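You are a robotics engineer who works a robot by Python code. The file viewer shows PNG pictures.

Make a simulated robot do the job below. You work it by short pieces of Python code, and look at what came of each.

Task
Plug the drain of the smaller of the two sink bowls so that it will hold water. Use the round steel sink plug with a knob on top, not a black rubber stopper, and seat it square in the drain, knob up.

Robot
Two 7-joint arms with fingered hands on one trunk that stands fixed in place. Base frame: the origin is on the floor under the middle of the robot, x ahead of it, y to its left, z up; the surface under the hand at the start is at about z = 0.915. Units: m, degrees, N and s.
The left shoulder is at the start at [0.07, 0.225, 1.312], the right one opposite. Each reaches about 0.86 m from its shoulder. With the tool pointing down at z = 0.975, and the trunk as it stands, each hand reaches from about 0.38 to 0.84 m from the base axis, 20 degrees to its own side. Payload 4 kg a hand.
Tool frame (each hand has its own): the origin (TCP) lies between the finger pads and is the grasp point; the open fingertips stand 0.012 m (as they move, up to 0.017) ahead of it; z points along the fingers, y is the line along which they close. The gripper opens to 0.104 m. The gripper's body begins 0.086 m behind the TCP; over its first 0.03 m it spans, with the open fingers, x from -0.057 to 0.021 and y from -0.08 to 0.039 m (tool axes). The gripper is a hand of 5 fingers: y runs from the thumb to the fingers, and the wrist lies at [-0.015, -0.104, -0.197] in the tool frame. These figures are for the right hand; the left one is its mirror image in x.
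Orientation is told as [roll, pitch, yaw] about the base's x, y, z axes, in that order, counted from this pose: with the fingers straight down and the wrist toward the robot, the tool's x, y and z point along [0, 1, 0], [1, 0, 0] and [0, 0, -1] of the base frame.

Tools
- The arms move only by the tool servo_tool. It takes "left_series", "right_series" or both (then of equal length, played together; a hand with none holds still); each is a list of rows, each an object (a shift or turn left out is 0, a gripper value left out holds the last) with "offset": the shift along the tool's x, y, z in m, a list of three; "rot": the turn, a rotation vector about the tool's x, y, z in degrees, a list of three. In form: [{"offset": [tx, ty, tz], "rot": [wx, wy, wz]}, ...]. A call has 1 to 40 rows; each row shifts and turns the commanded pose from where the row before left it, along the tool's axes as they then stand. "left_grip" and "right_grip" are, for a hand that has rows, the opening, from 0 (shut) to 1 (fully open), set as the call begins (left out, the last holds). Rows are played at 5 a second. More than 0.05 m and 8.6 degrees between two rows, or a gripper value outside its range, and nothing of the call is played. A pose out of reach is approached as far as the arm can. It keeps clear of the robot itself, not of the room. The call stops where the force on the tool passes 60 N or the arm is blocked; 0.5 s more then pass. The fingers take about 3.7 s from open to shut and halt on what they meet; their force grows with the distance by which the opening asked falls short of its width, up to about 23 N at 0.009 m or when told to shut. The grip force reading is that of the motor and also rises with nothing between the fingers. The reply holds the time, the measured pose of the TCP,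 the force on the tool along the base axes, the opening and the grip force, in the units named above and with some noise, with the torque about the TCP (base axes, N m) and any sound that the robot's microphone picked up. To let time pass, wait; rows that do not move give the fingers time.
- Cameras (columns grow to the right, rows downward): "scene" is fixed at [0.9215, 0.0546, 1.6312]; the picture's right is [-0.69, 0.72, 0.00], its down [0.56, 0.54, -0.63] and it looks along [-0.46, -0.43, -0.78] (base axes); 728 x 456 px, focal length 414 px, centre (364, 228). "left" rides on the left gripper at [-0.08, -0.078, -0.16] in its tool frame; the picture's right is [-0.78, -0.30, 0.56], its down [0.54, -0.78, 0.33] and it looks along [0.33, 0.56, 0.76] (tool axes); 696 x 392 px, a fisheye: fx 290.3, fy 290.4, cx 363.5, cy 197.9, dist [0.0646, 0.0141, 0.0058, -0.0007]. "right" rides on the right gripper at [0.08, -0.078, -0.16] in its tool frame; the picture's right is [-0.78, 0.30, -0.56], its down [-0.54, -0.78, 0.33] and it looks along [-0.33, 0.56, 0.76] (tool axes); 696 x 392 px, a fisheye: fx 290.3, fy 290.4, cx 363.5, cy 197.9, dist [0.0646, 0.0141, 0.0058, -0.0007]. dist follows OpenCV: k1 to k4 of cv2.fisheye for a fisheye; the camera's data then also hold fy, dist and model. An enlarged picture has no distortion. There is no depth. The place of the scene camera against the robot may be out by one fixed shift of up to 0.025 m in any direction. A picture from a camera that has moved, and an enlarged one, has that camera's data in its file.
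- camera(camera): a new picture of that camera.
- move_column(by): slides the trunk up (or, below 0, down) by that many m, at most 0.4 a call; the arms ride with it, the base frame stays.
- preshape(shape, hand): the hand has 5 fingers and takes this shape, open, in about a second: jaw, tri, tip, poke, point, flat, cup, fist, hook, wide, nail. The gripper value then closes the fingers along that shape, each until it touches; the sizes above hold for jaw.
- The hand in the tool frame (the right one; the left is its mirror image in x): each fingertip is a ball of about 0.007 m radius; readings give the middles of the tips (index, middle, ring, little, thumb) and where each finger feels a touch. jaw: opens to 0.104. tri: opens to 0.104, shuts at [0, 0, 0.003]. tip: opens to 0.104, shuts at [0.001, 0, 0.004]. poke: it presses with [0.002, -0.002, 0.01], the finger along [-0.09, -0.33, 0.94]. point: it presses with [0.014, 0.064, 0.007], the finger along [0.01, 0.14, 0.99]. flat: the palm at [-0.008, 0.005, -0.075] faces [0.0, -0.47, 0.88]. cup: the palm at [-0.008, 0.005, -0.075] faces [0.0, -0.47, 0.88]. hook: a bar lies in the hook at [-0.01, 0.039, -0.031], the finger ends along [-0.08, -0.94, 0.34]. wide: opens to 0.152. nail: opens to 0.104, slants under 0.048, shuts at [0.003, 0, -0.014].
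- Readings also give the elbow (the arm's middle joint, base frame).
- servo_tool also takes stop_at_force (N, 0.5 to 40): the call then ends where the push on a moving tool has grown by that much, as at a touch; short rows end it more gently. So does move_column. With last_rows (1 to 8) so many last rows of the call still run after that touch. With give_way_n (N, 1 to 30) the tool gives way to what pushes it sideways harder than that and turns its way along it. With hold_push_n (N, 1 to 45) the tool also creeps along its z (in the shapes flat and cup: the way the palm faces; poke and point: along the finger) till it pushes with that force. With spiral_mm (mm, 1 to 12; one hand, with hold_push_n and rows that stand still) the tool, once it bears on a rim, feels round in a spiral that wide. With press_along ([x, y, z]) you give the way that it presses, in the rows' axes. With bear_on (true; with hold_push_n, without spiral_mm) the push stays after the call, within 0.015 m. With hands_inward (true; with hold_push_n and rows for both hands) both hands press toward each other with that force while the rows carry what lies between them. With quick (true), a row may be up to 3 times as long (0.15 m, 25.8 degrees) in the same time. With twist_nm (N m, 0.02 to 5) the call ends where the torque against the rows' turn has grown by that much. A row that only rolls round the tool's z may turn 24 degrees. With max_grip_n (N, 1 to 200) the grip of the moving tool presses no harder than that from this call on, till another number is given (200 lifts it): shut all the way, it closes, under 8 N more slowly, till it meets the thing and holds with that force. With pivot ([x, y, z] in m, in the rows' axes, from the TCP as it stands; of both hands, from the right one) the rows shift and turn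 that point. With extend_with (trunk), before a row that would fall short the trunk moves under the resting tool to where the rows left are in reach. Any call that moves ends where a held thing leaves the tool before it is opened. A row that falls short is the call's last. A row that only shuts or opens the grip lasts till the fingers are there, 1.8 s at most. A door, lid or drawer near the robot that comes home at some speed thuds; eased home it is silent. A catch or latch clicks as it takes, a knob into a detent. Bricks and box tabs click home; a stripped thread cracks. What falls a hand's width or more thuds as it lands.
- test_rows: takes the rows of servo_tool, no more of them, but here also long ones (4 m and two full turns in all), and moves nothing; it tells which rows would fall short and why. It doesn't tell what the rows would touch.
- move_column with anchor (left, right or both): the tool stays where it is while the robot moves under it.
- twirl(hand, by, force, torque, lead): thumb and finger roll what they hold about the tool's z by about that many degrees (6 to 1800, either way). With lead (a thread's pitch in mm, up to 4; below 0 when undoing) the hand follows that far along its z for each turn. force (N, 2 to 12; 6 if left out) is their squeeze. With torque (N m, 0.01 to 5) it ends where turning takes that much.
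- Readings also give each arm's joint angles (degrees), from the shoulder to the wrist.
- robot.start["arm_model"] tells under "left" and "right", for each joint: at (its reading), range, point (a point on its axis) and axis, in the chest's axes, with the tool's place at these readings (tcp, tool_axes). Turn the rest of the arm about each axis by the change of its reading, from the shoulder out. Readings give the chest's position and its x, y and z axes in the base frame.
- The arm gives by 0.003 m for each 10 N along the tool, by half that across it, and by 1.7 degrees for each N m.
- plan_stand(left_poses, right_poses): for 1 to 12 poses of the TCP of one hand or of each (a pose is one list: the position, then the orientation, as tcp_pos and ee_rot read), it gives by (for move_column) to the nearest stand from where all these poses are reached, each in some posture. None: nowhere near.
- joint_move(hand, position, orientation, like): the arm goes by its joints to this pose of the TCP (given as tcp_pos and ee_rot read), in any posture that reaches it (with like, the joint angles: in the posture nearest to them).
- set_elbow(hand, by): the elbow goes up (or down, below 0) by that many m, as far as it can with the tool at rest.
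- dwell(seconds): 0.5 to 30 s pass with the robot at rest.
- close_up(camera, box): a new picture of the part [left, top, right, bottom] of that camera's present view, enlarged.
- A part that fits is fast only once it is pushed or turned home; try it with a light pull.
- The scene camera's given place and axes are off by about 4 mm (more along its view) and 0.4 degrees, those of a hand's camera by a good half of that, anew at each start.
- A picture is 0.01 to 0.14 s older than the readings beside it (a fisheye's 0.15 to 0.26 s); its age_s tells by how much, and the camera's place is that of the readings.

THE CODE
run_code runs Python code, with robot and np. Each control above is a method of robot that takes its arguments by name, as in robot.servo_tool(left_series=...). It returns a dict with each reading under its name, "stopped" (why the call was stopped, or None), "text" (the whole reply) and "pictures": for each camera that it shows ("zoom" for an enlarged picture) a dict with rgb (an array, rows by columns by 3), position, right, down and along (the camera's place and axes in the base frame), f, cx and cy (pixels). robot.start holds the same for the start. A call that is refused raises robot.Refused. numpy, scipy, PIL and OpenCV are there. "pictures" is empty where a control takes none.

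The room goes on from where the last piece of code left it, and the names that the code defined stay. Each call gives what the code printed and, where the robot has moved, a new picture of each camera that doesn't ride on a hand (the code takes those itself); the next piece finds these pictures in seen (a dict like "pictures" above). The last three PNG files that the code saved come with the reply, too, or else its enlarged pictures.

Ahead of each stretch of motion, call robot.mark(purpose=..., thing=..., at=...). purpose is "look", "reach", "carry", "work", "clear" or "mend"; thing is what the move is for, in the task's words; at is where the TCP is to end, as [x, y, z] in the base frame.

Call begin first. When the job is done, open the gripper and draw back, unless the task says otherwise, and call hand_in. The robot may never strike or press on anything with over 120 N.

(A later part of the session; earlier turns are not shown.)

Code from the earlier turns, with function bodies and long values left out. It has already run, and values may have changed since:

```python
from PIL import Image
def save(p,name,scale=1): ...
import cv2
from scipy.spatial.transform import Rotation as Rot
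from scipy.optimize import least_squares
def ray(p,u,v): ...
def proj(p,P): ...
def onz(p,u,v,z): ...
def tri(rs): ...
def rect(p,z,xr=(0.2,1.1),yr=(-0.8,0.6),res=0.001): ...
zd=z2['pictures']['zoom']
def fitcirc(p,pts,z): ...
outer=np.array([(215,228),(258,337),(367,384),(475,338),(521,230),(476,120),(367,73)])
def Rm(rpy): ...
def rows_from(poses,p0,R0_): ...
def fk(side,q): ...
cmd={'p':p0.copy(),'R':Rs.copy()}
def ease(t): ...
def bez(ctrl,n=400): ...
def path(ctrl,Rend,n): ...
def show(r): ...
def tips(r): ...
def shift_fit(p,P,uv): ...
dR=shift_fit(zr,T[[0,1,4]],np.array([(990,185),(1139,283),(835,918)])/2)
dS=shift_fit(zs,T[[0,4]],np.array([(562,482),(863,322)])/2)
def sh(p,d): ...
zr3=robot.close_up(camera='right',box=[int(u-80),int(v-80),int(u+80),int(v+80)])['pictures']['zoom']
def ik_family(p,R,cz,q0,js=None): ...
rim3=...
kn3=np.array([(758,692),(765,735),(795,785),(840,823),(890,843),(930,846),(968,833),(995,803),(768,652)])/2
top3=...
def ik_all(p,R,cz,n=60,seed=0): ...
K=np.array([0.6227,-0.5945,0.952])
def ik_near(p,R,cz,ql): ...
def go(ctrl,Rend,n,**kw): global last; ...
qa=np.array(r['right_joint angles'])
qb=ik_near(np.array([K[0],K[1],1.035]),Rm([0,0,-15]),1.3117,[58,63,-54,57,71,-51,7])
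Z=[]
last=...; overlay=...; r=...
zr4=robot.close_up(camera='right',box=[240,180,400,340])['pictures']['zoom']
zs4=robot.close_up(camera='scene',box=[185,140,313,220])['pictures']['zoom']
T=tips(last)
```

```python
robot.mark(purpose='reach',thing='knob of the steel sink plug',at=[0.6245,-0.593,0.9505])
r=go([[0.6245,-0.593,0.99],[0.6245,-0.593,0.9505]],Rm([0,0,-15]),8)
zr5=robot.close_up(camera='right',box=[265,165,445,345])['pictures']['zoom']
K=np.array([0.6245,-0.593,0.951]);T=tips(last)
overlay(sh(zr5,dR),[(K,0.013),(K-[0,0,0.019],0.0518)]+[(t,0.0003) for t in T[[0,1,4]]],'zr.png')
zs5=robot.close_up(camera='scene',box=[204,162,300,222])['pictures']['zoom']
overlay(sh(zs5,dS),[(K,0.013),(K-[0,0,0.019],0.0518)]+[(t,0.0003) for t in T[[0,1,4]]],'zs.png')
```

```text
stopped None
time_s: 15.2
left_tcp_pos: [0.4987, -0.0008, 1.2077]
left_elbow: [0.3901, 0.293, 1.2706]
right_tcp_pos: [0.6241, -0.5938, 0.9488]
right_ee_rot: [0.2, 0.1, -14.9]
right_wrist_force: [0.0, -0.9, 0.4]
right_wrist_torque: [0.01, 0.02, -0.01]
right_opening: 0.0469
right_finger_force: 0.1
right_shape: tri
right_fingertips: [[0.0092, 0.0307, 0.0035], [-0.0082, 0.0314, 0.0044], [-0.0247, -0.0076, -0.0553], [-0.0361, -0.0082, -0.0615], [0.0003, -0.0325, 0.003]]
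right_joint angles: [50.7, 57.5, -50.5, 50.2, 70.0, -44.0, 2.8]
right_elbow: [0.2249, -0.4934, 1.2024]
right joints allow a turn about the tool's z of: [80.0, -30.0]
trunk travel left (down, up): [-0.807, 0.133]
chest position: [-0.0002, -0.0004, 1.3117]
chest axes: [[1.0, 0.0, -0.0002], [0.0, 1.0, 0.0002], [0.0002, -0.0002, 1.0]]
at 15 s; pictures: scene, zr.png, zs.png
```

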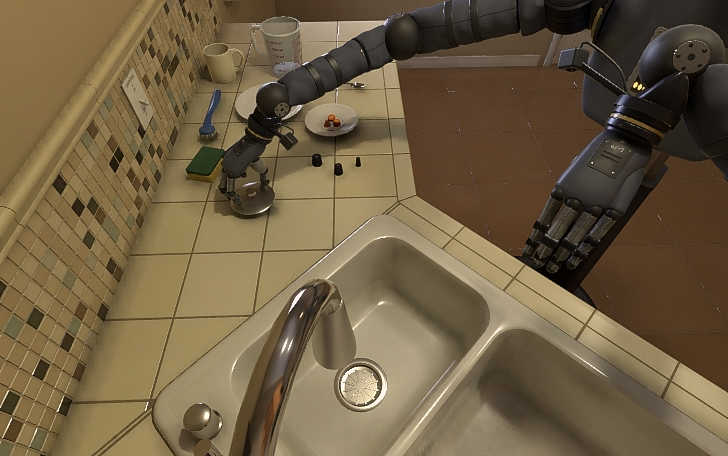

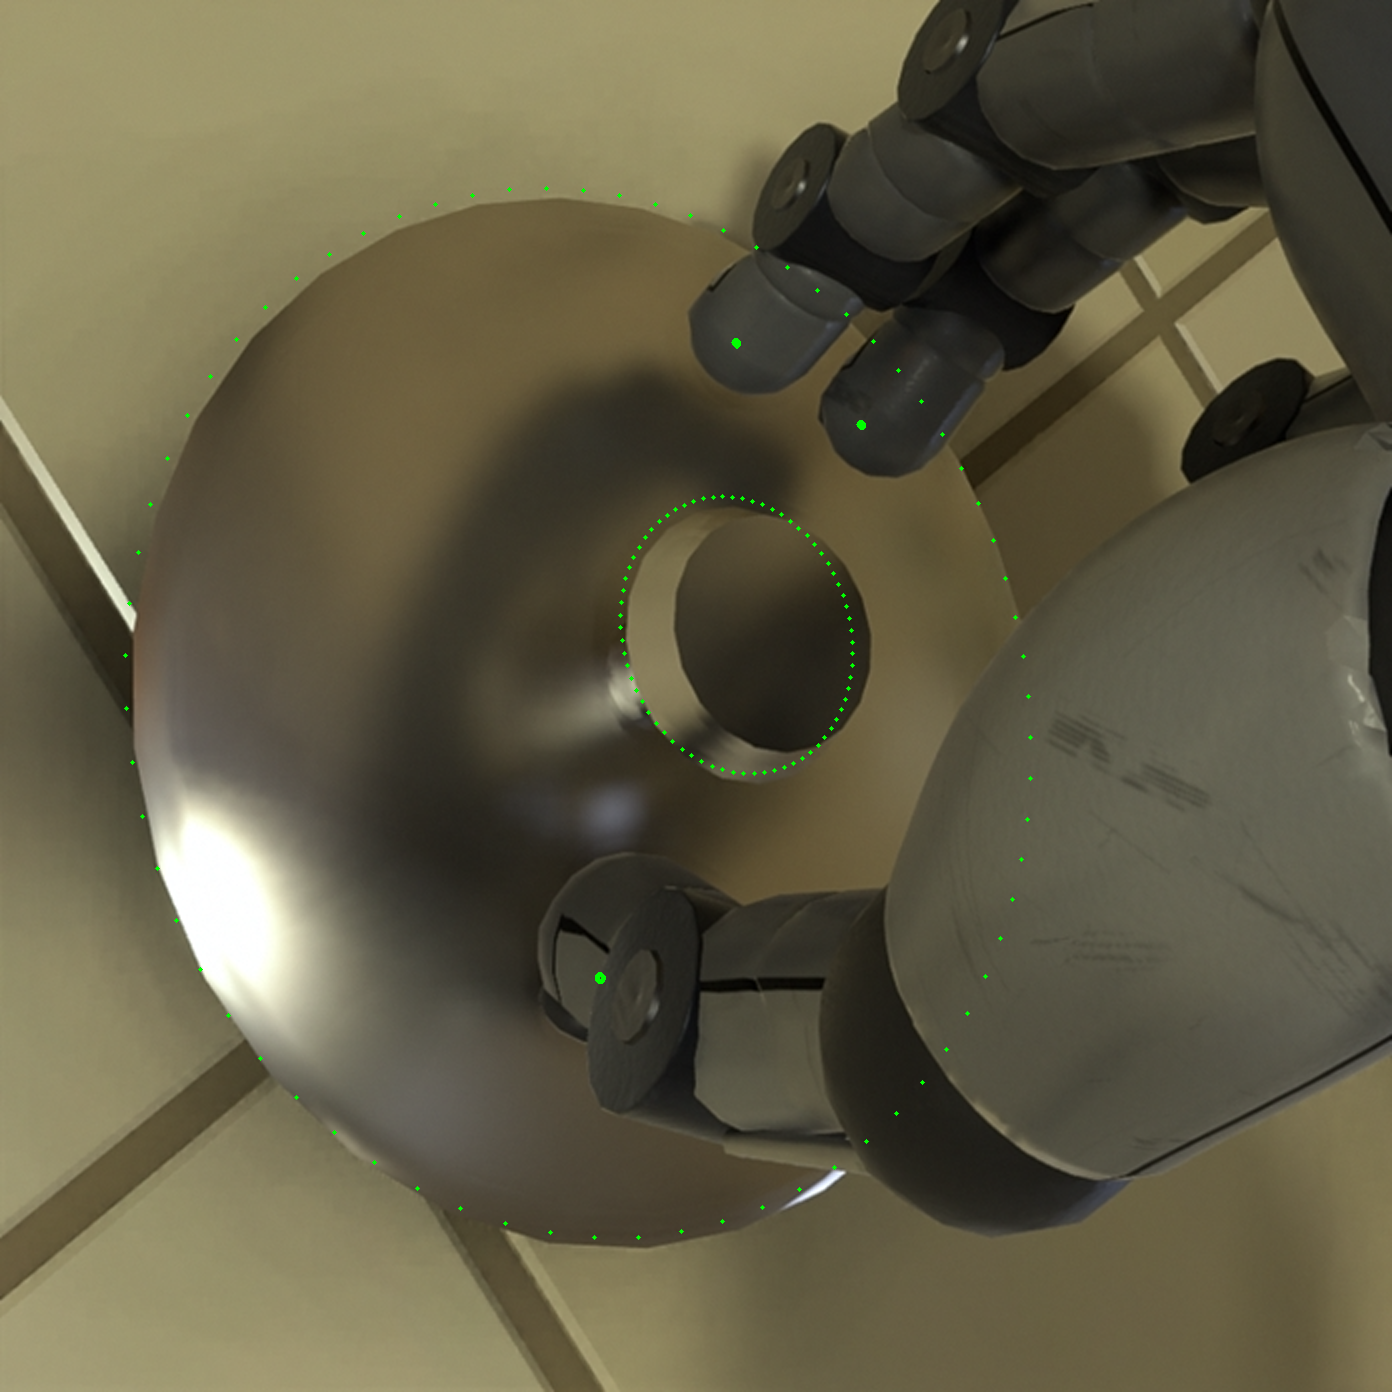

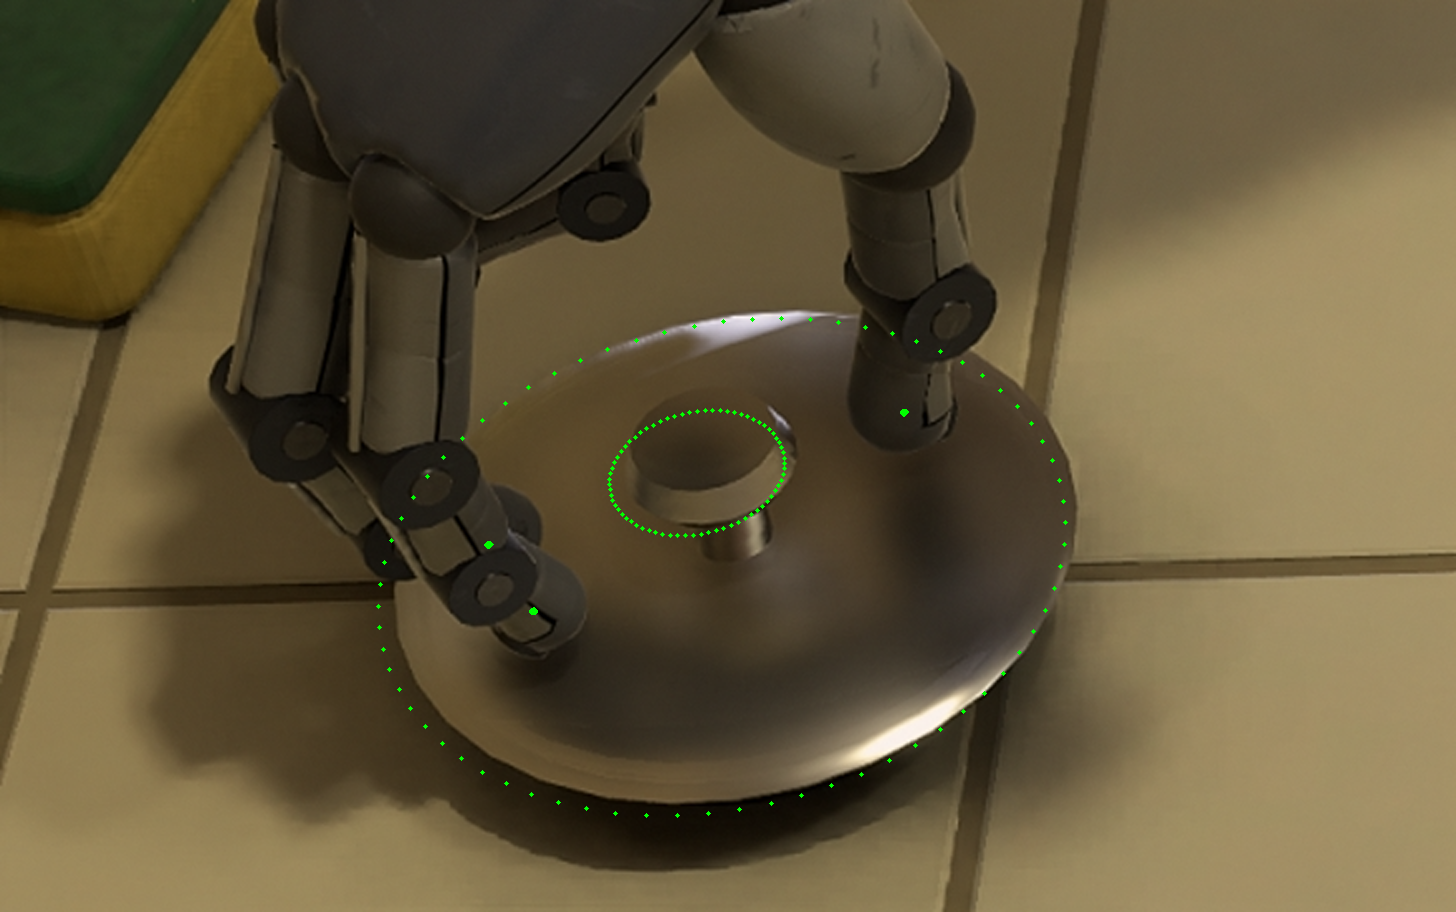

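```python
r=robot.servo_tool(right_series=[{}],right_grip=0.0,max_grip_n=7.5);last=r;show(r)
zr6=robot.close_up(camera='right',box=[265,165,445,345])['pictures']['zoom']
overlay(sh(zr6,dR),[(K,0.013),(K-[0,0,0.019],0.0518)],'zr.png')
zs6=robot.close_up(camera='scene',box=[204,162,300,222])['pictures']['zoom']
overlay(sh(zs6,dS),[(K-[0,0,0.019],0.0518)],'zs.png')
```

```text
stopped None
time_s: 17.3
left_tcp_pos: [0.4988, -0.0009, 1.2077]
left_elbow: [0.3901, 0.293, 1.2706]
right_tcp_pos: [0.6243, -0.5938, 0.9484]
right_ee_rot: [0.2, 0.1, -14.9]
right_wrist_force: [-0.5, 0.1, -0.8]
right_mean force: [0.03, 0.13, -0.1]
right_wrist_torque: [-0.01, -0.01, 0.03]
right_opening: 0.0134
right_finger_force: 5.6
right_shape: tri
right_fingertips: [[0.0088, 0.0095, 0.0048], [-0.0083, 0.0113, 0.0027], [-0.025, -0.0073, -0.0597], [-0.0359, -0.0077, -0.066], [-0.0005, -0.0178, 0.0023]]
right_touch: [[0.0058, 0.0087, 0.0025], [-0.0063, 0.0082, -0.001], -, -, [0.0006, -0.0149, 0.0001]]
right_joint angles: [50.7, 57.4, -50.6, 50.1, 69.9, -44.0, 2.8]
right_elbow: [0.2272, -0.4977, 1.2012]
right joints allow a turn about the tool's z of: [80.0, -30.0]
trunk travel left (down, up): [-0.807, 0.133]
chest position: [-0.0001, -0.0006, 1.3117]
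chest axes: [[1.0, 0.0, -0.0003], [0.0, 1.0, 0.0003], [0.0003, -0.0003, 1.0]]
at 17 s; pictures: scene, zr.png, zs.png
```

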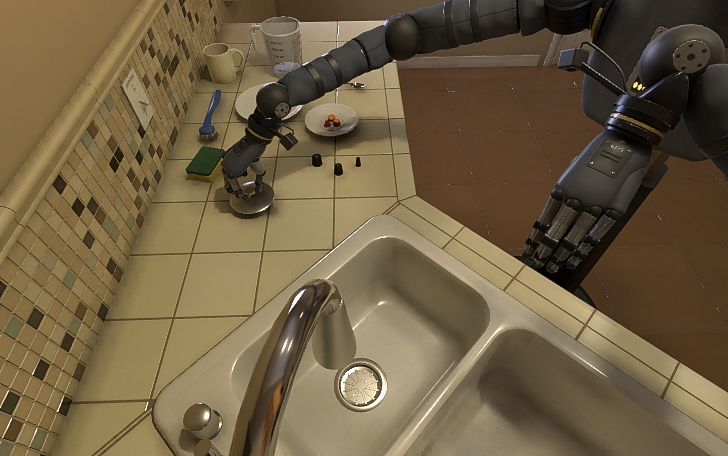

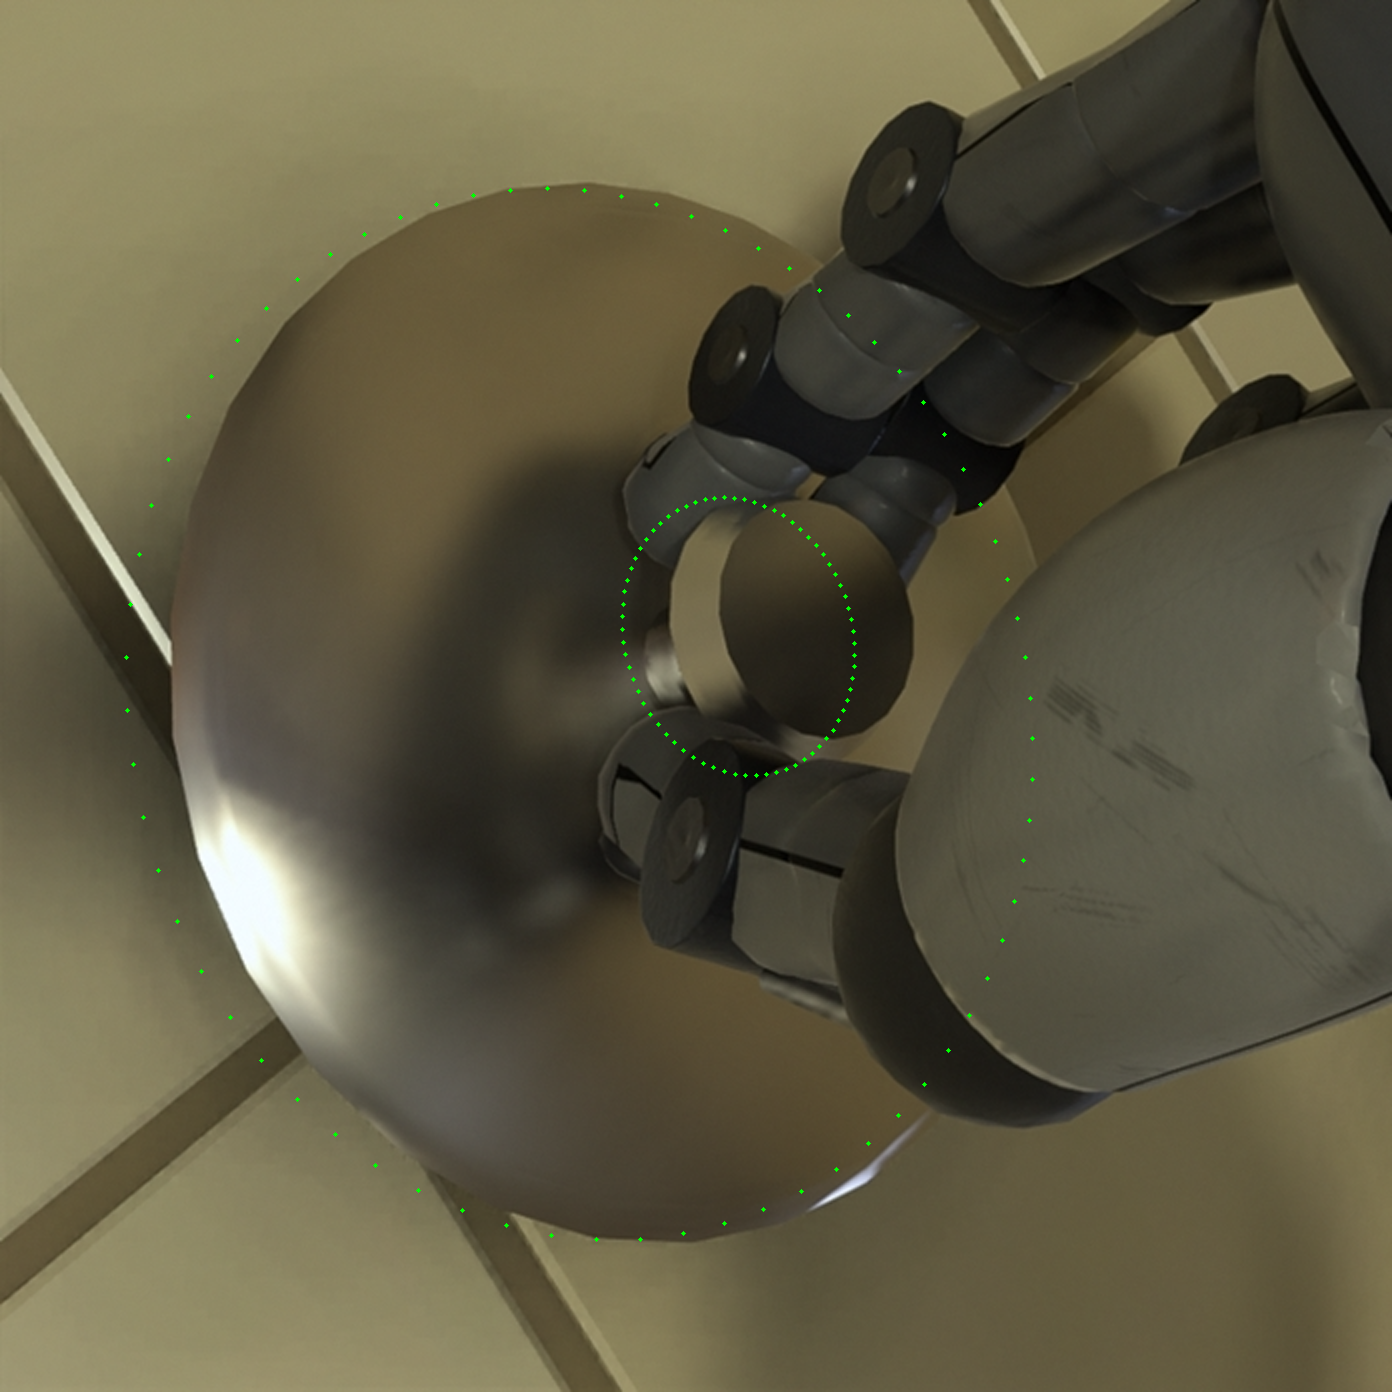

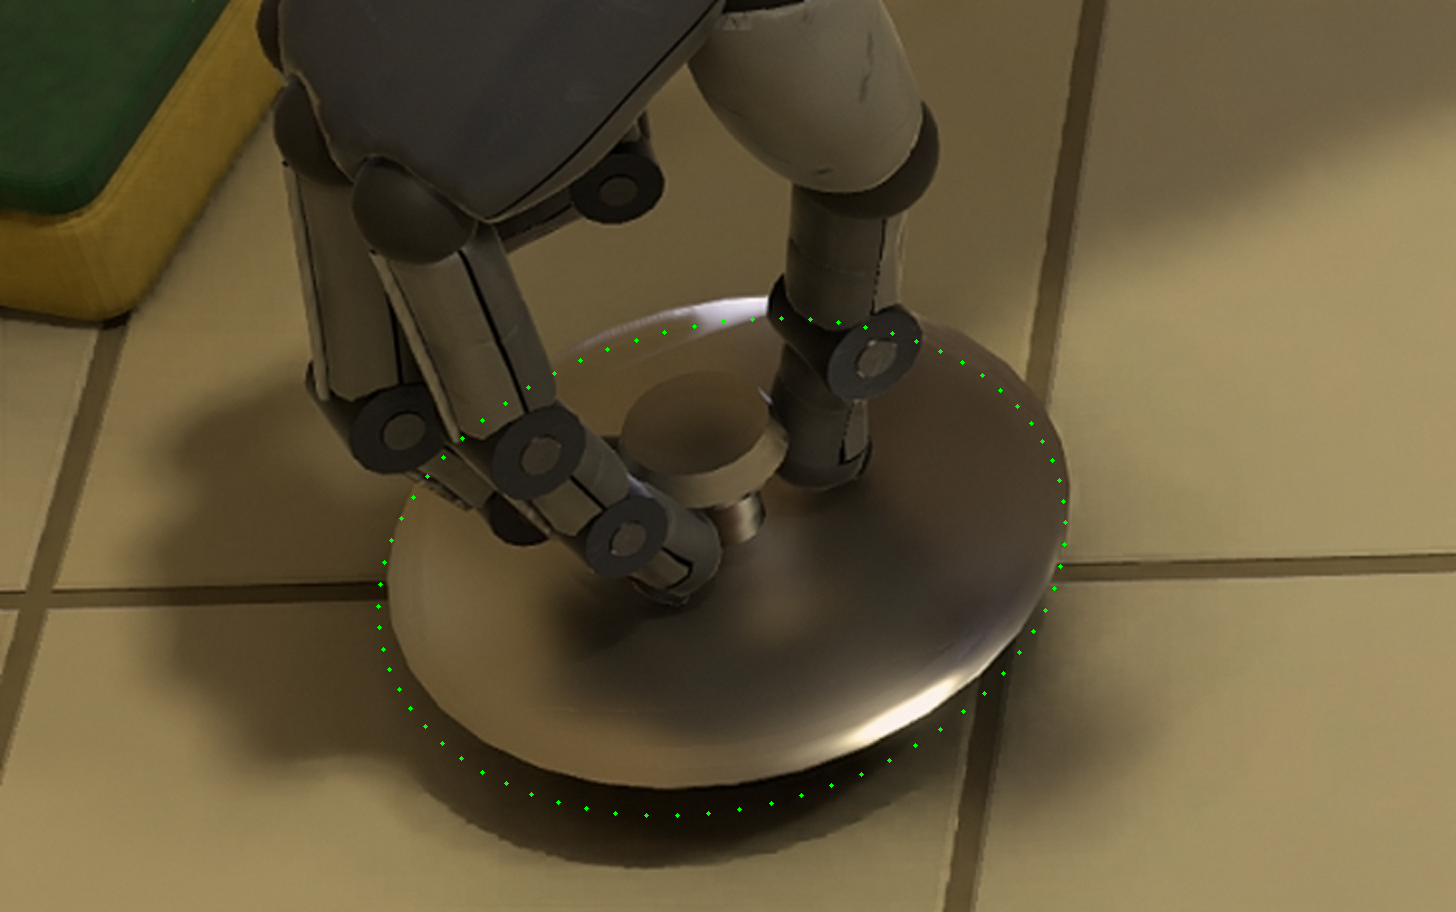

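```python
ctrl=[[0.6245,-0.593,1.09],[0.66,-0.43,1.03],[0.714,-0.16,1.09],[0.7145,-0.16,0.90]]
for p,_ in path(ctrl,Rm([0,0,10]),21): print(p.round(3))
robot.mark(purpose='carry',thing='steel sink plug to the drain of the smaller bowl',at=[0.7145,-0.16,0.752])
r=go(ctrl,Rm([0,0,10]),21,max_grip_n=10)
R7=robot.camera(camera='right')['pictures']['right'];save(R7,'R7.png',2)
L7=robot.camera(camera='left')['pictures']['left'];save(L7,'L7.png',2)
```

```text
[ 0.625 -0.593  0.954]
[ 0.625 -0.592  0.963]
[ 0.625 -0.59   0.978]
[ 0.627 -0.582  0.998]
[ 0.631 -0.565  1.018]
[ 0.636 -0.538  1.032]
[ 0.643 -0.505  1.041]
[ 0.651 -0.467  1.046]
[ 0.659 -0.428  1.047]
[ 0.668 -0.387  1.046]
[ 0.676 -0.345  1.043]
[ 0.685 -0.304  1.037]
[ 0.693 -0.266  1.027]
[ 0.7   -0.231  1.013]
[ 0.706 -0.202  0.994]
[ 0.71  -0.181  0.972]
[ 0.713 -0.168  0.948]
[ 0.714 -0.162  0.928]
[ 0.714 -0.16   0.913]
[ 0.714 -0.16   0.903]
[ 0.714 -0.16   0.9  ]
stopped None
time_s: 22.0
left_tcp_pos: [0.4988, -0.0005, 1.2077]
left_elbow: [0.3901, 0.293, 1.2706]
right_tcp_pos: [0.715, -0.1596, 0.8971]
right_ee_rot: [-0.3, -0.2, 9.5]
right_wrist_force: [0.1, 0.6, -0.1]
right_wrist_torque: [0.0, -0.03, 0.0]
right_opening: 0.0106
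right_finger_force: 10.5
right_shape: tri
right_fingertips: [[0.0098, 0.0088, 0.0053], [-0.0079, 0.01, 0.0036], [-0.0246, -0.0042, -0.0664], [-0.0368, -0.0057, -0.0711], [0.0003, -0.0164, 0.0023]]
right_touch: [[0.0069, 0.0093, 0.0013], [-0.0071, 0.0076, 0.0011], -, -, [0.0018, -0.015, -0.0019]]
right_joint angles: [56.8, 20.9, -64.1, 55.0, 41.6, -47.8, 26.7]
right_elbow: [0.3391, -0.3243, 1.1484]
right joints allow a turn about the tool's z of: [70.0, -40.0]
trunk travel left (down, up): [-0.807, 0.133]
chest position: [-0.0001, -0.0002, 1.312]
chest axes: [[1.0, 0.0, -0.0003], [0.0, 1.0, 0.0], [0.0003, 0.0, 1.0]]
at 22 s; pictures: scene, R7.png, L7.png
```

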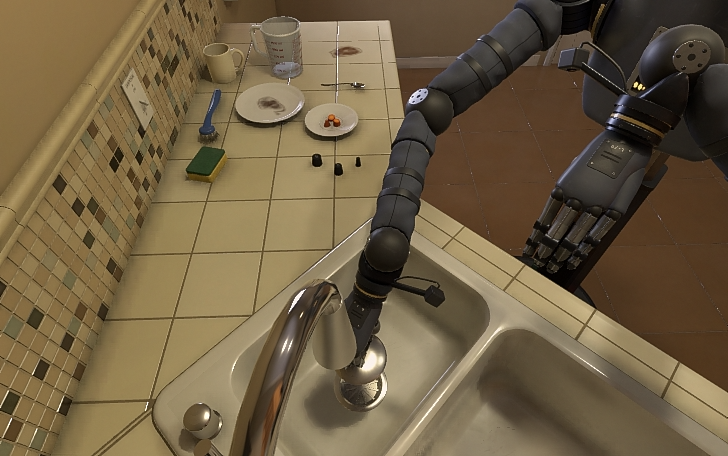

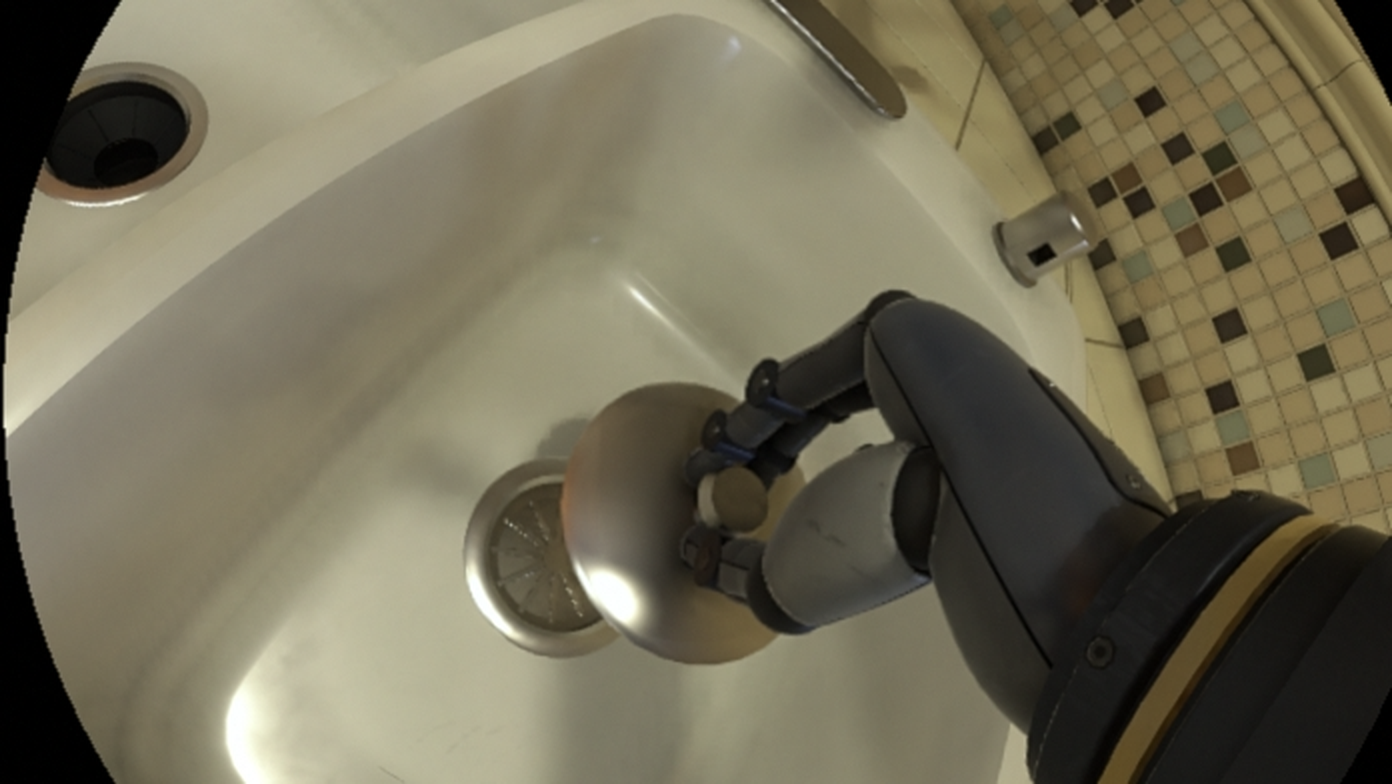

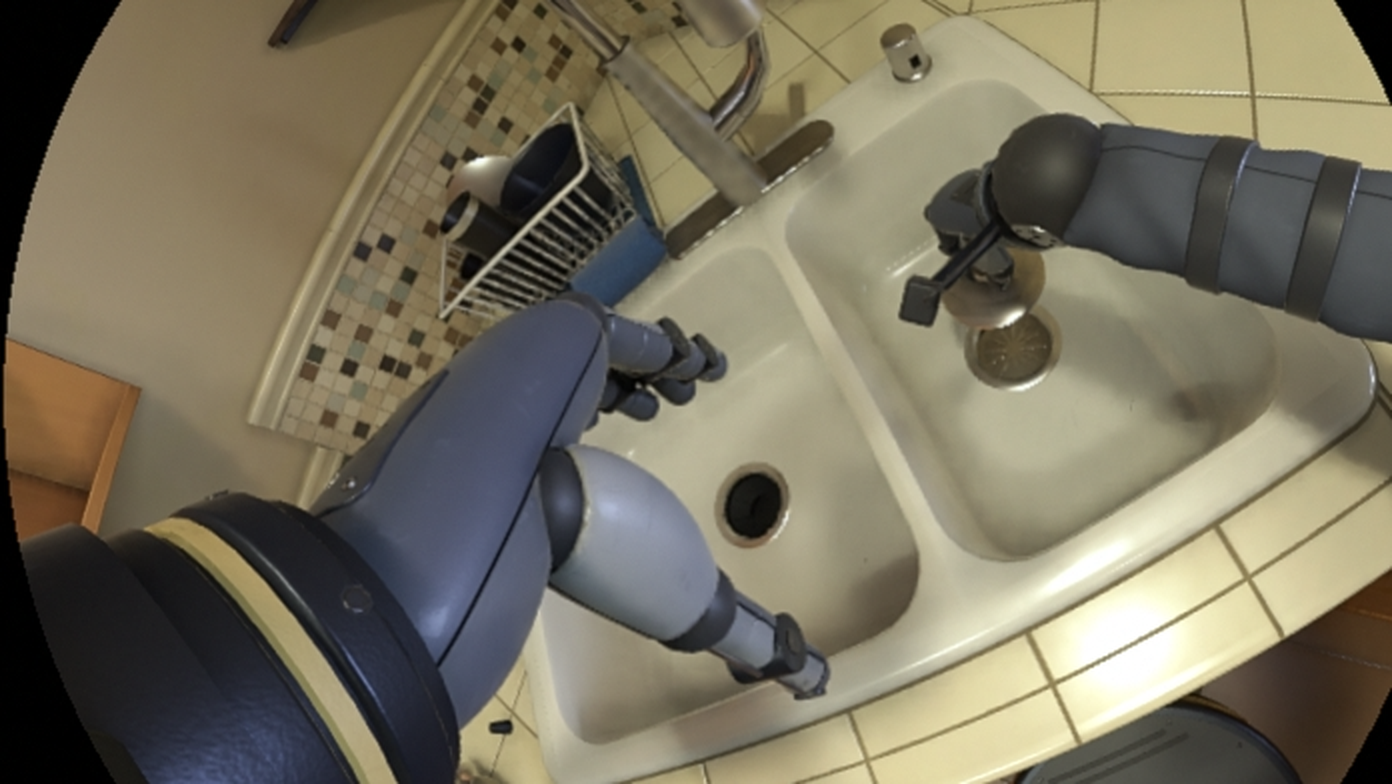

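```python
zr7=robot.close_up(camera='right',box=[222,168,412,358])['pictures']['zoom']
zs7=robot.close_up(camera='scene',box=[295,328,431,413])['pictures']['zoom']
zl7=robot.close_up(camera='left',box=[455,110,550,205])['pictures']['zoom']
D=np.array([0.7145,-0.160,0.73])
tp=np.array(last['right_tcp_pos']);Rt=Rm(last['right_ee_rot'])
C=tp+Rt@np.array([0,-0.001,0.014])
for p,n in ((sh(zr7,Rot.from_euler('z',25,degrees=True).apply(dR)),'zr.png'),(sh(zs7,dS),'zs.png'),(zl7,'zl.png')):
    overlay(p,[(D,0.057),(C,0.052)],n)
```

```text
at 22 s; pictures: zr.png, zs.png, zl.png
```

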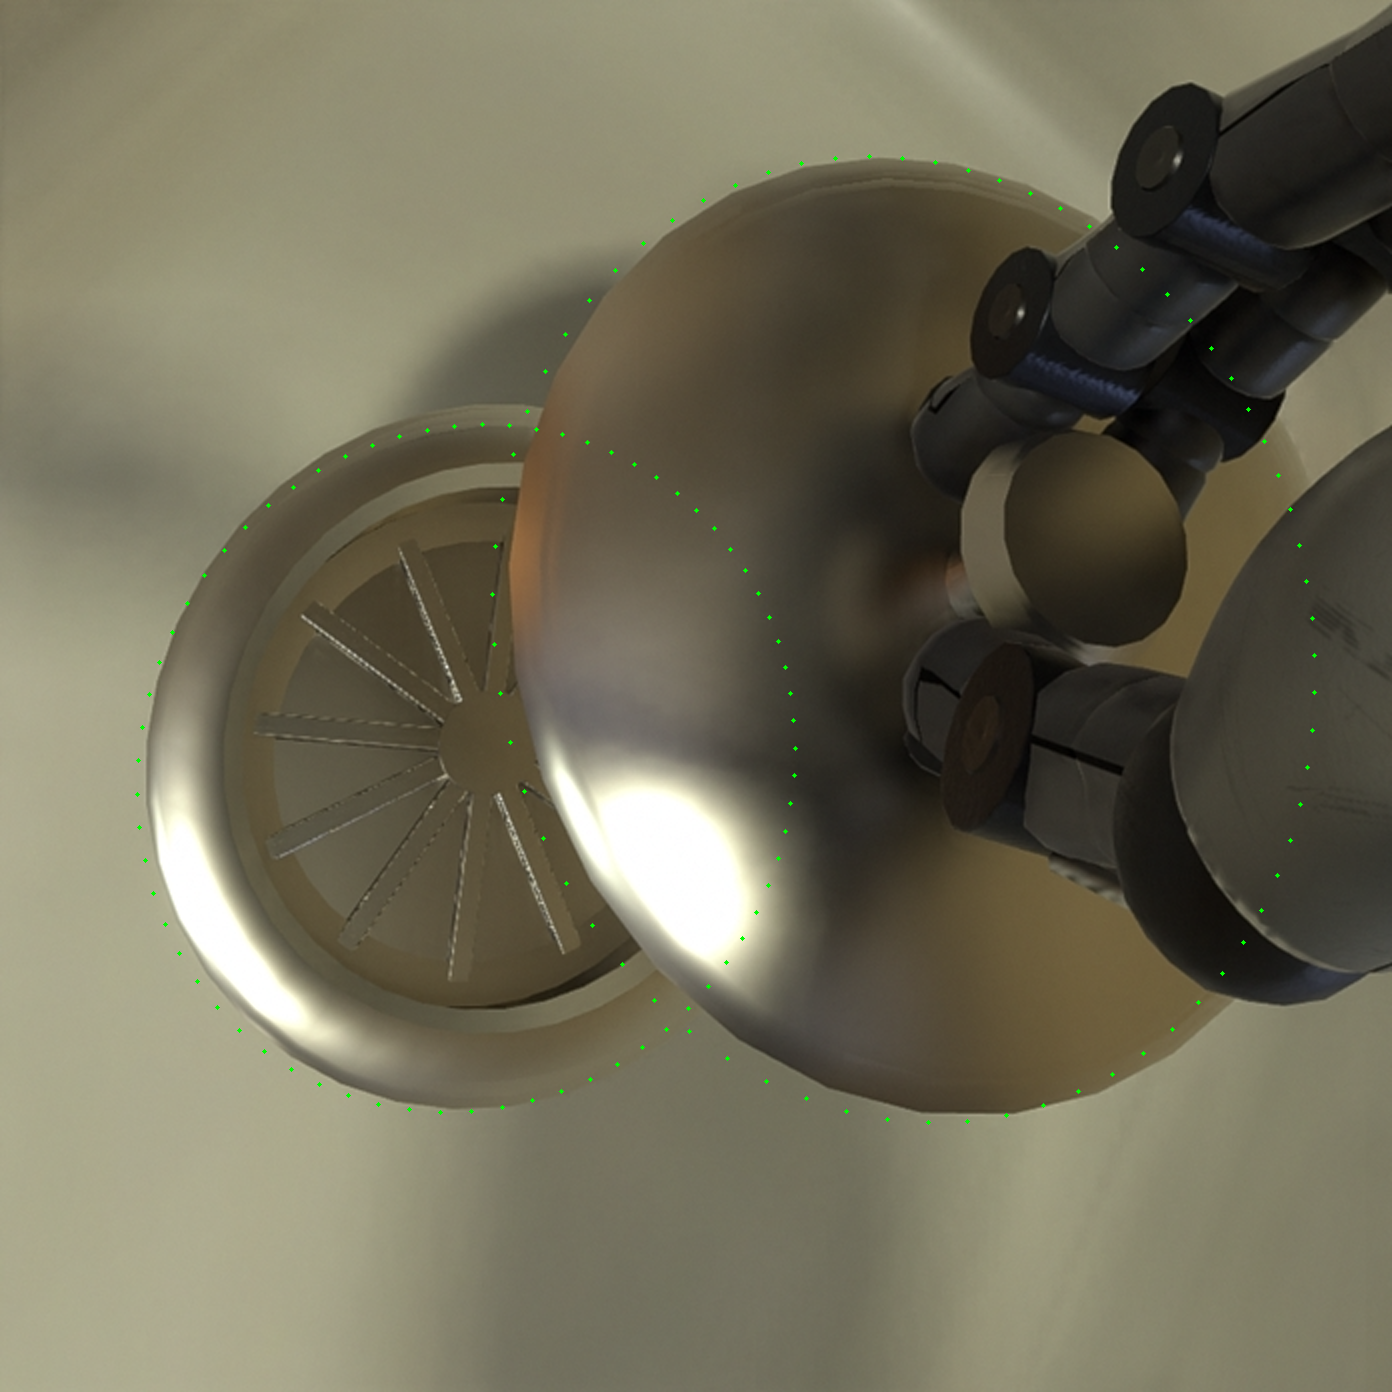

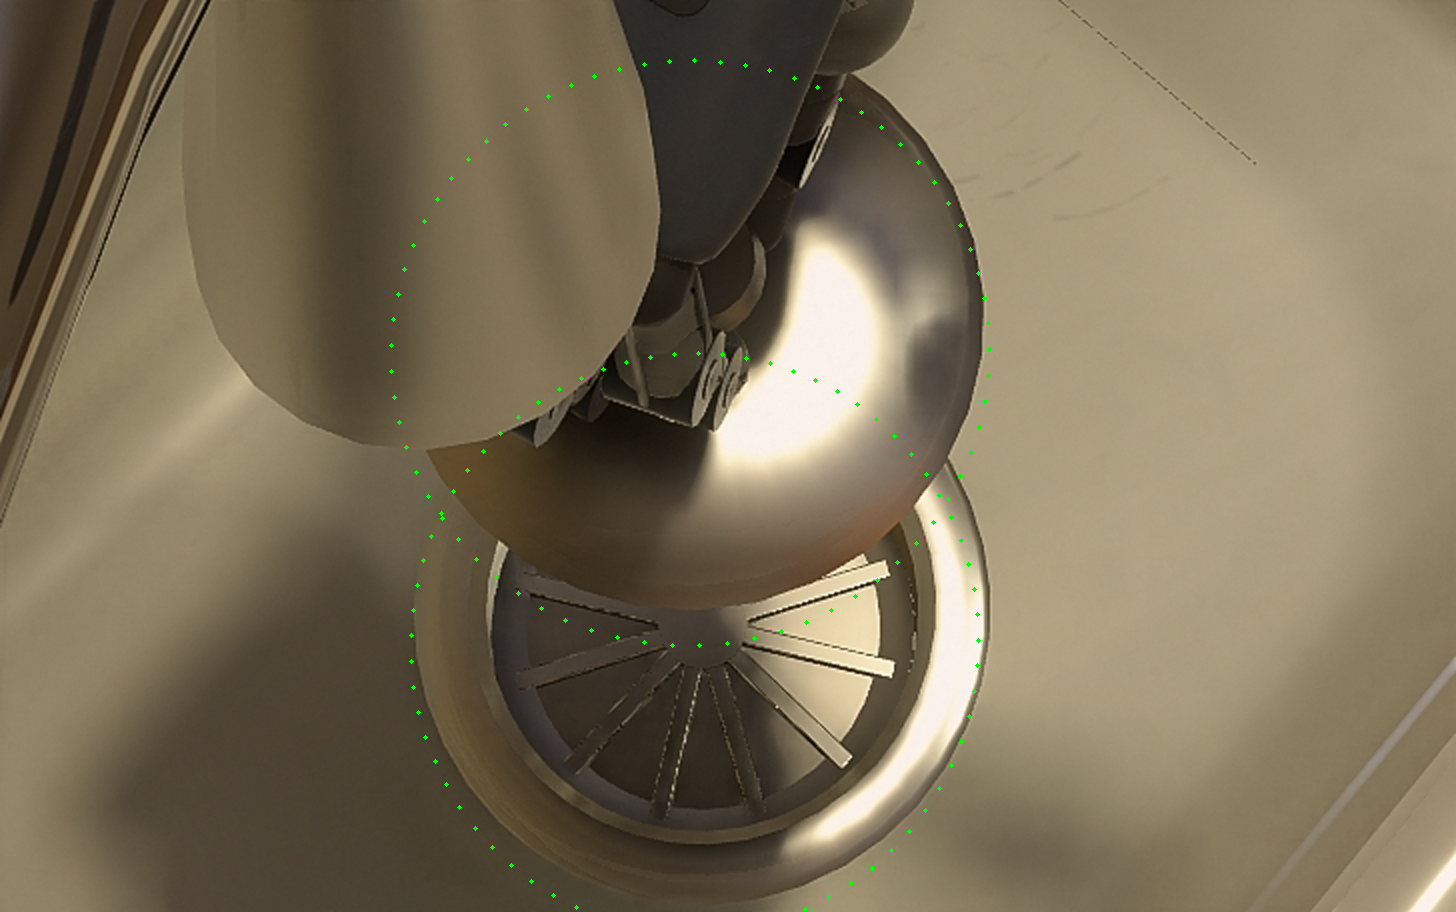

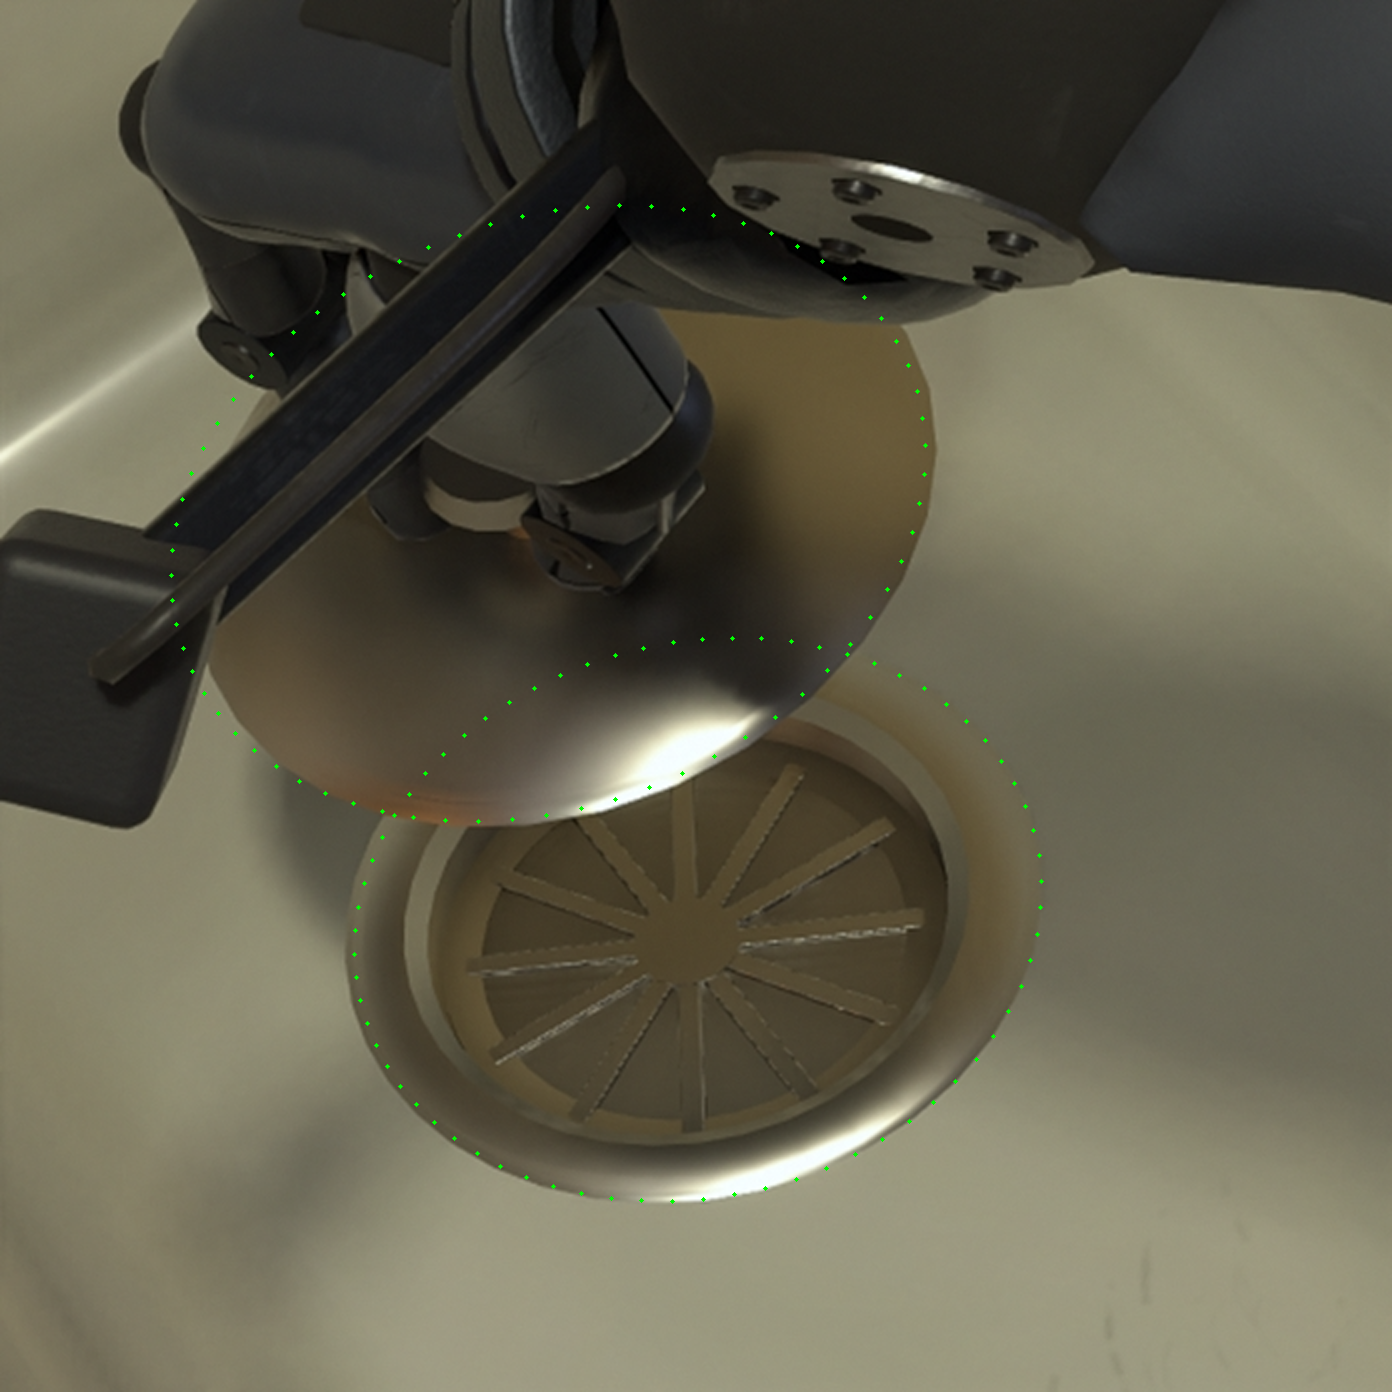

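```python
def circ_res(p,pts,c,n,rad):
    out=[]
    for u,v in pts:
        o,d=ray(p,u,v);X=o+d*((c-o)@n)/(d@n);out.append(np.linalg.norm(X-c)-rad)
    return np.array(out)
def fit_plug(p,rimp,topp,knp,c0):
    def f(x):
        n=np.array([x[3],x[4],1]);n/=np.linalg.norm(n);c=x[:3]
        return np.r_[circ_res(p,rimp,c,n,0.052),circ_res(p,topp,c+0.0241*n,n,0.011),circ_res(p,knp,c+0.019*n,n,0.013)]
    o=least_squares(f,np.r_[c0,0,0]);return o.x[:3].round(4),np.degrees(o.x[3:]).round(2),np.std(o.fun).round(5)
print('on counter',fit_plug(sh(zr3,dR),rim3,top3,kn3,[0.62,-0.59,0.93]))
dR10=Rot.from_euler('z',25,degrees=True).apply(dR)
rim7=np.array([(510,575),(520,485),(545,403),(605,295),(665,233),(735,188),(805,165),(880,157),(955,165),(1025,187),(1095,218),(519,668),(545,775),(600,885),(665,970),(745,1040),(830,1088),(920,1112),(1012,1113),(1097,1092),(1172,1052),(1230,1003),(1290,440)])/2
top7=np.array([(1004,520),(1012,470),(1040,442),(1075,432),(1115,438),(1152,464),(1178,505),(1187,555),(1181,603),(1153,636),(1115,647),(1072,638),(1035,610),(1012,567)])/2
kn7=np.array([(960,520),(970,475),(966,575),(990,620),(1000,447)])/2
print('held',fit_plug(sh(zr7,dR10),rim7,top7,kn7,C),'tcp',tp)
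out7=np.array([(147,780),(160,675),(205,570),(270,490),(360,428),(450,405),(520,404),(160,870),(200,960),(265,1035),(345,1085),(400,1103),(470,1109),(560,1094),(640,1048)])/2
in7=np.array([(224,760),(240,665),(290,565),(365,497),(440,468),(510,462),(245,880),(300,965),(385,1020),(470,1033),(560,1020),(640,975)])/2
for z in (0.728,0.732,0.736,0.74): print(z,fitcirc(sh(zr7,dR10),out7,z),fitcirc(sh(zr7,dR10),in7,z+0.002))
outl=np.array([(346,945),(360,860),(360,1030),(410,1108),(490,1163),(580,1193),(680,1202),(790,1183),(900,1128),(985,1045),(1030,960)])/2
riml=np.array([(210,665),(240,725),(290,773),(355,808),(430,825),(515,825),(605,810),(700,775),(785,715),(860,648),(905,570),(937,450),(928,385),(905,328)])/2
for z in (0.728,0.732,0.736): print('L',z,fitcirc(zl7,outl,z),fitcirc(zl7,riml,z+0.152))
rims=np.array([(428,452),(480,527),(560,585),(690,610),(790,592),(880,540),(948,455),(984,315),(955,190),(900,112),(850,75)])/2
for z in (0.728,0.732,0.736): print('S',z,fitcirc(zd,outer,z),fitcirc(zs7,rims,z+0.152))
```

```text
on counter (array([ 0.6231, -0.5951,  0.9324]), array([0.2 , 0.22]), np.float64(0.00011))
held (array([ 0.7156, -0.1609,  0.8847]), array([0.92, 3.4 ]), np.float64(0.00018)) tcp [ 0.715  -0.1596  0.8971]
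0.728 (array([ 0.7188, -0.1612]), np.float64(0.1187), np.float64(0.00043)) (array([ 0.718 , -0.1608]), np.float64(0.096), np.float64(0.00047))
0.732 (array([ 0.7177, -0.1604]), np.float64(0.1172), np.float64(0.00042)) (array([ 0.7169, -0.1599]), np.float64(0.0948), np.float64(0.00046))
0.736 (array([ 0.7165, -0.1595]), np.float64(0.1158), np.float64(0.00042)) (array([ 0.7157, -0.1591]), np.float64(0.0937), np.float64(0.00045))
0.74 (array([ 0.7154, -0.1586]), np.float64(0.1144), np.float64(0.00041)) (array([ 0.7146, -0.1582]), np.float64(0.0925), np.float64(0.00045))
L 0.728 (array([ 0.7166, -0.16  ]), np.float64(0.1164), np.float64(0.00023)) (array([ 0.714 , -0.1613]), np.float64(0.104), np.float64(0.0006))
L 0.732 (array([ 0.7147, -0.1595]), np.float64(0.1157), np.float64(0.00023)) (array([ 0.7116, -0.1606]), np.float64(0.1031), np.float64(0.00059))
L 0.736 (array([ 0.7129, -0.159 ]), np.float64(0.115), np.float64(0.00023)) (array([ 0.7092, -0.1599]), np.float64(0.1023), np.float64(0.00059))
S 0.728 (array([ 0.7106, -0.1558]), np.float64(0.115), np.float64(0.00018)) (array([ 0.7115, -0.1569]), np.float64(0.1033), np.float64(0.00032))
S 0.732 (array([ 0.7115, -0.1549]), np.float64(0.1145), np.float64(0.00018)) (array([ 0.7126, -0.1558]), np.float64(0.1027), np.float64(0.00032))
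S 0.736 (array([ 0.7124, -0.1539]), np.float64(0.114), np.float64(0.00018)) (array([ 0.7137, -0.1547]), np.float64(0.1022), np.float64(0.00032))
at 22 s; pictures: none, as the robot has not moved
```

```python
r=robot.move_column(by=-0.085);last=r;show(r)
cmd['p']=cmd['p']+[0,0,-0.085]
Rl=Rot.from_euler('xyz',[2.9,-0.9,0],degrees=True).as_matrix()@Rm([0,0,10])
if not r['stopped'] and np.linalg.norm(r['right_wrist_force'])<4:
    r=go([[0.7148,-0.159,0.782]],Rl,5)
zr8=robot.close_up(camera='right',box=[240,168,430,358])['pictures']['zoom']
zs8=robot.close_up(camera='scene',box=[305,345,417,415])['pictures']['zoom']
Lc=robot.camera(camera='left')['pictures']['left'];u,v=proj(Lc,[0.715,-0.16,0.75])
zl8=robot.close_up(camera='left',box=[int(u-45),int(v-45),int(u+45),int(v+45)])['pictures']['zoom']
for p,n in ((zr8,'zr.png'),(zs8,'zs.png'),(zl8,'zl.png')): save(p,n,2)
```

```text
stopped None
time_s: 23.6
left_tcp_pos: [0.4989, 0.0001, 1.1236]
left_elbow: [0.3911, 0.2961, 1.1817]
right_tcp_pos: [0.7144, -0.1606, 0.8136]
right_ee_rot: [-0.3, -0.2, 10.0]
right_wrist_force: [0.3, 0.2, -1.4]
right_wrist_torque: [-0.02, 0.03, 0.03]
right_opening: 0.0106
right_finger_force: 9.7
right_shape: tri
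right_fingertips: [[0.0098, 0.0088, 0.0053], [-0.0079, 0.01, 0.0036], [-0.0246, -0.0042, -0.0664], [-0.0368, -0.0057, -0.0711], [0.0003, -0.0164, 0.0023]]
right_touch: [[0.007, 0.0102, 0.0009], [-0.0075, 0.0086, 0.002], -, -, [0.0015, -0.0151, -0.0019]]
right_joint angles: [57.5, 21.3, -65.3, 54.9, 42.9, -47.3, 26.5]
right_elbow: [0.3386, -0.3278, 1.067]
trunk travel left (down, up): [-0.722, 0.218]
chest position: [-0.0009, 0.0004, 1.2276]
chest axes: [[1.0, 0.0, 0.0003], [0.0, 1.0, 0.0001], [-0.0003, -0.0001, 1.0]]
stopped None
time_s: 25.2
left_tcp_pos: [0.4984, 0.0002, 1.1235]
left_elbow: [0.3908, 0.2955, 1.1856]
right_tcp_pos: [0.7157, -0.1601, 0.7814]
right_ee_rot: [2.2, -1.5, 9.9]
right_wrist_force: [0.3, -0.4, -0.1]
right_wrist_torque: [-0.01, -0.03, 0.01]
right_opening: 0.0106
right_finger_force: 10.2
right_shape: tri
right_fingertips: [[0.0098, 0.0088, 0.0053], [-0.0079, 0.01, 0.0036], [-0.0246, -0.0042, -0.0664], [-0.0368, -0.0057, -0.0711], [0.0003, -0.0164, 0.0023]]
right_touch: [[0.0066, 0.0105, 0.0011], [-0.0067, 0.0086, 0.0008], -, -, [0.0006, -0.015, -0.0015]]
right_joint angles: [54.7, 19.5, -64.3, 49.5, 44.4, -40.3, 23.7]
right_elbow: [0.335, -0.3167, 1.049]
right joints allow a turn about the tool's z of: [60.0, -20.0]
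trunk travel left (down, up): [-0.722, 0.218]
chest position: [0.0001, 0.0, 1.2281]
chest axes: [[1.0, 0.0, -0.0003], [0.0, 1.0, 0.0001], [0.0003, -0.0001, 1.0]]
at 25 s; pictures: scene, zr.png, zs.png, zl.png
```

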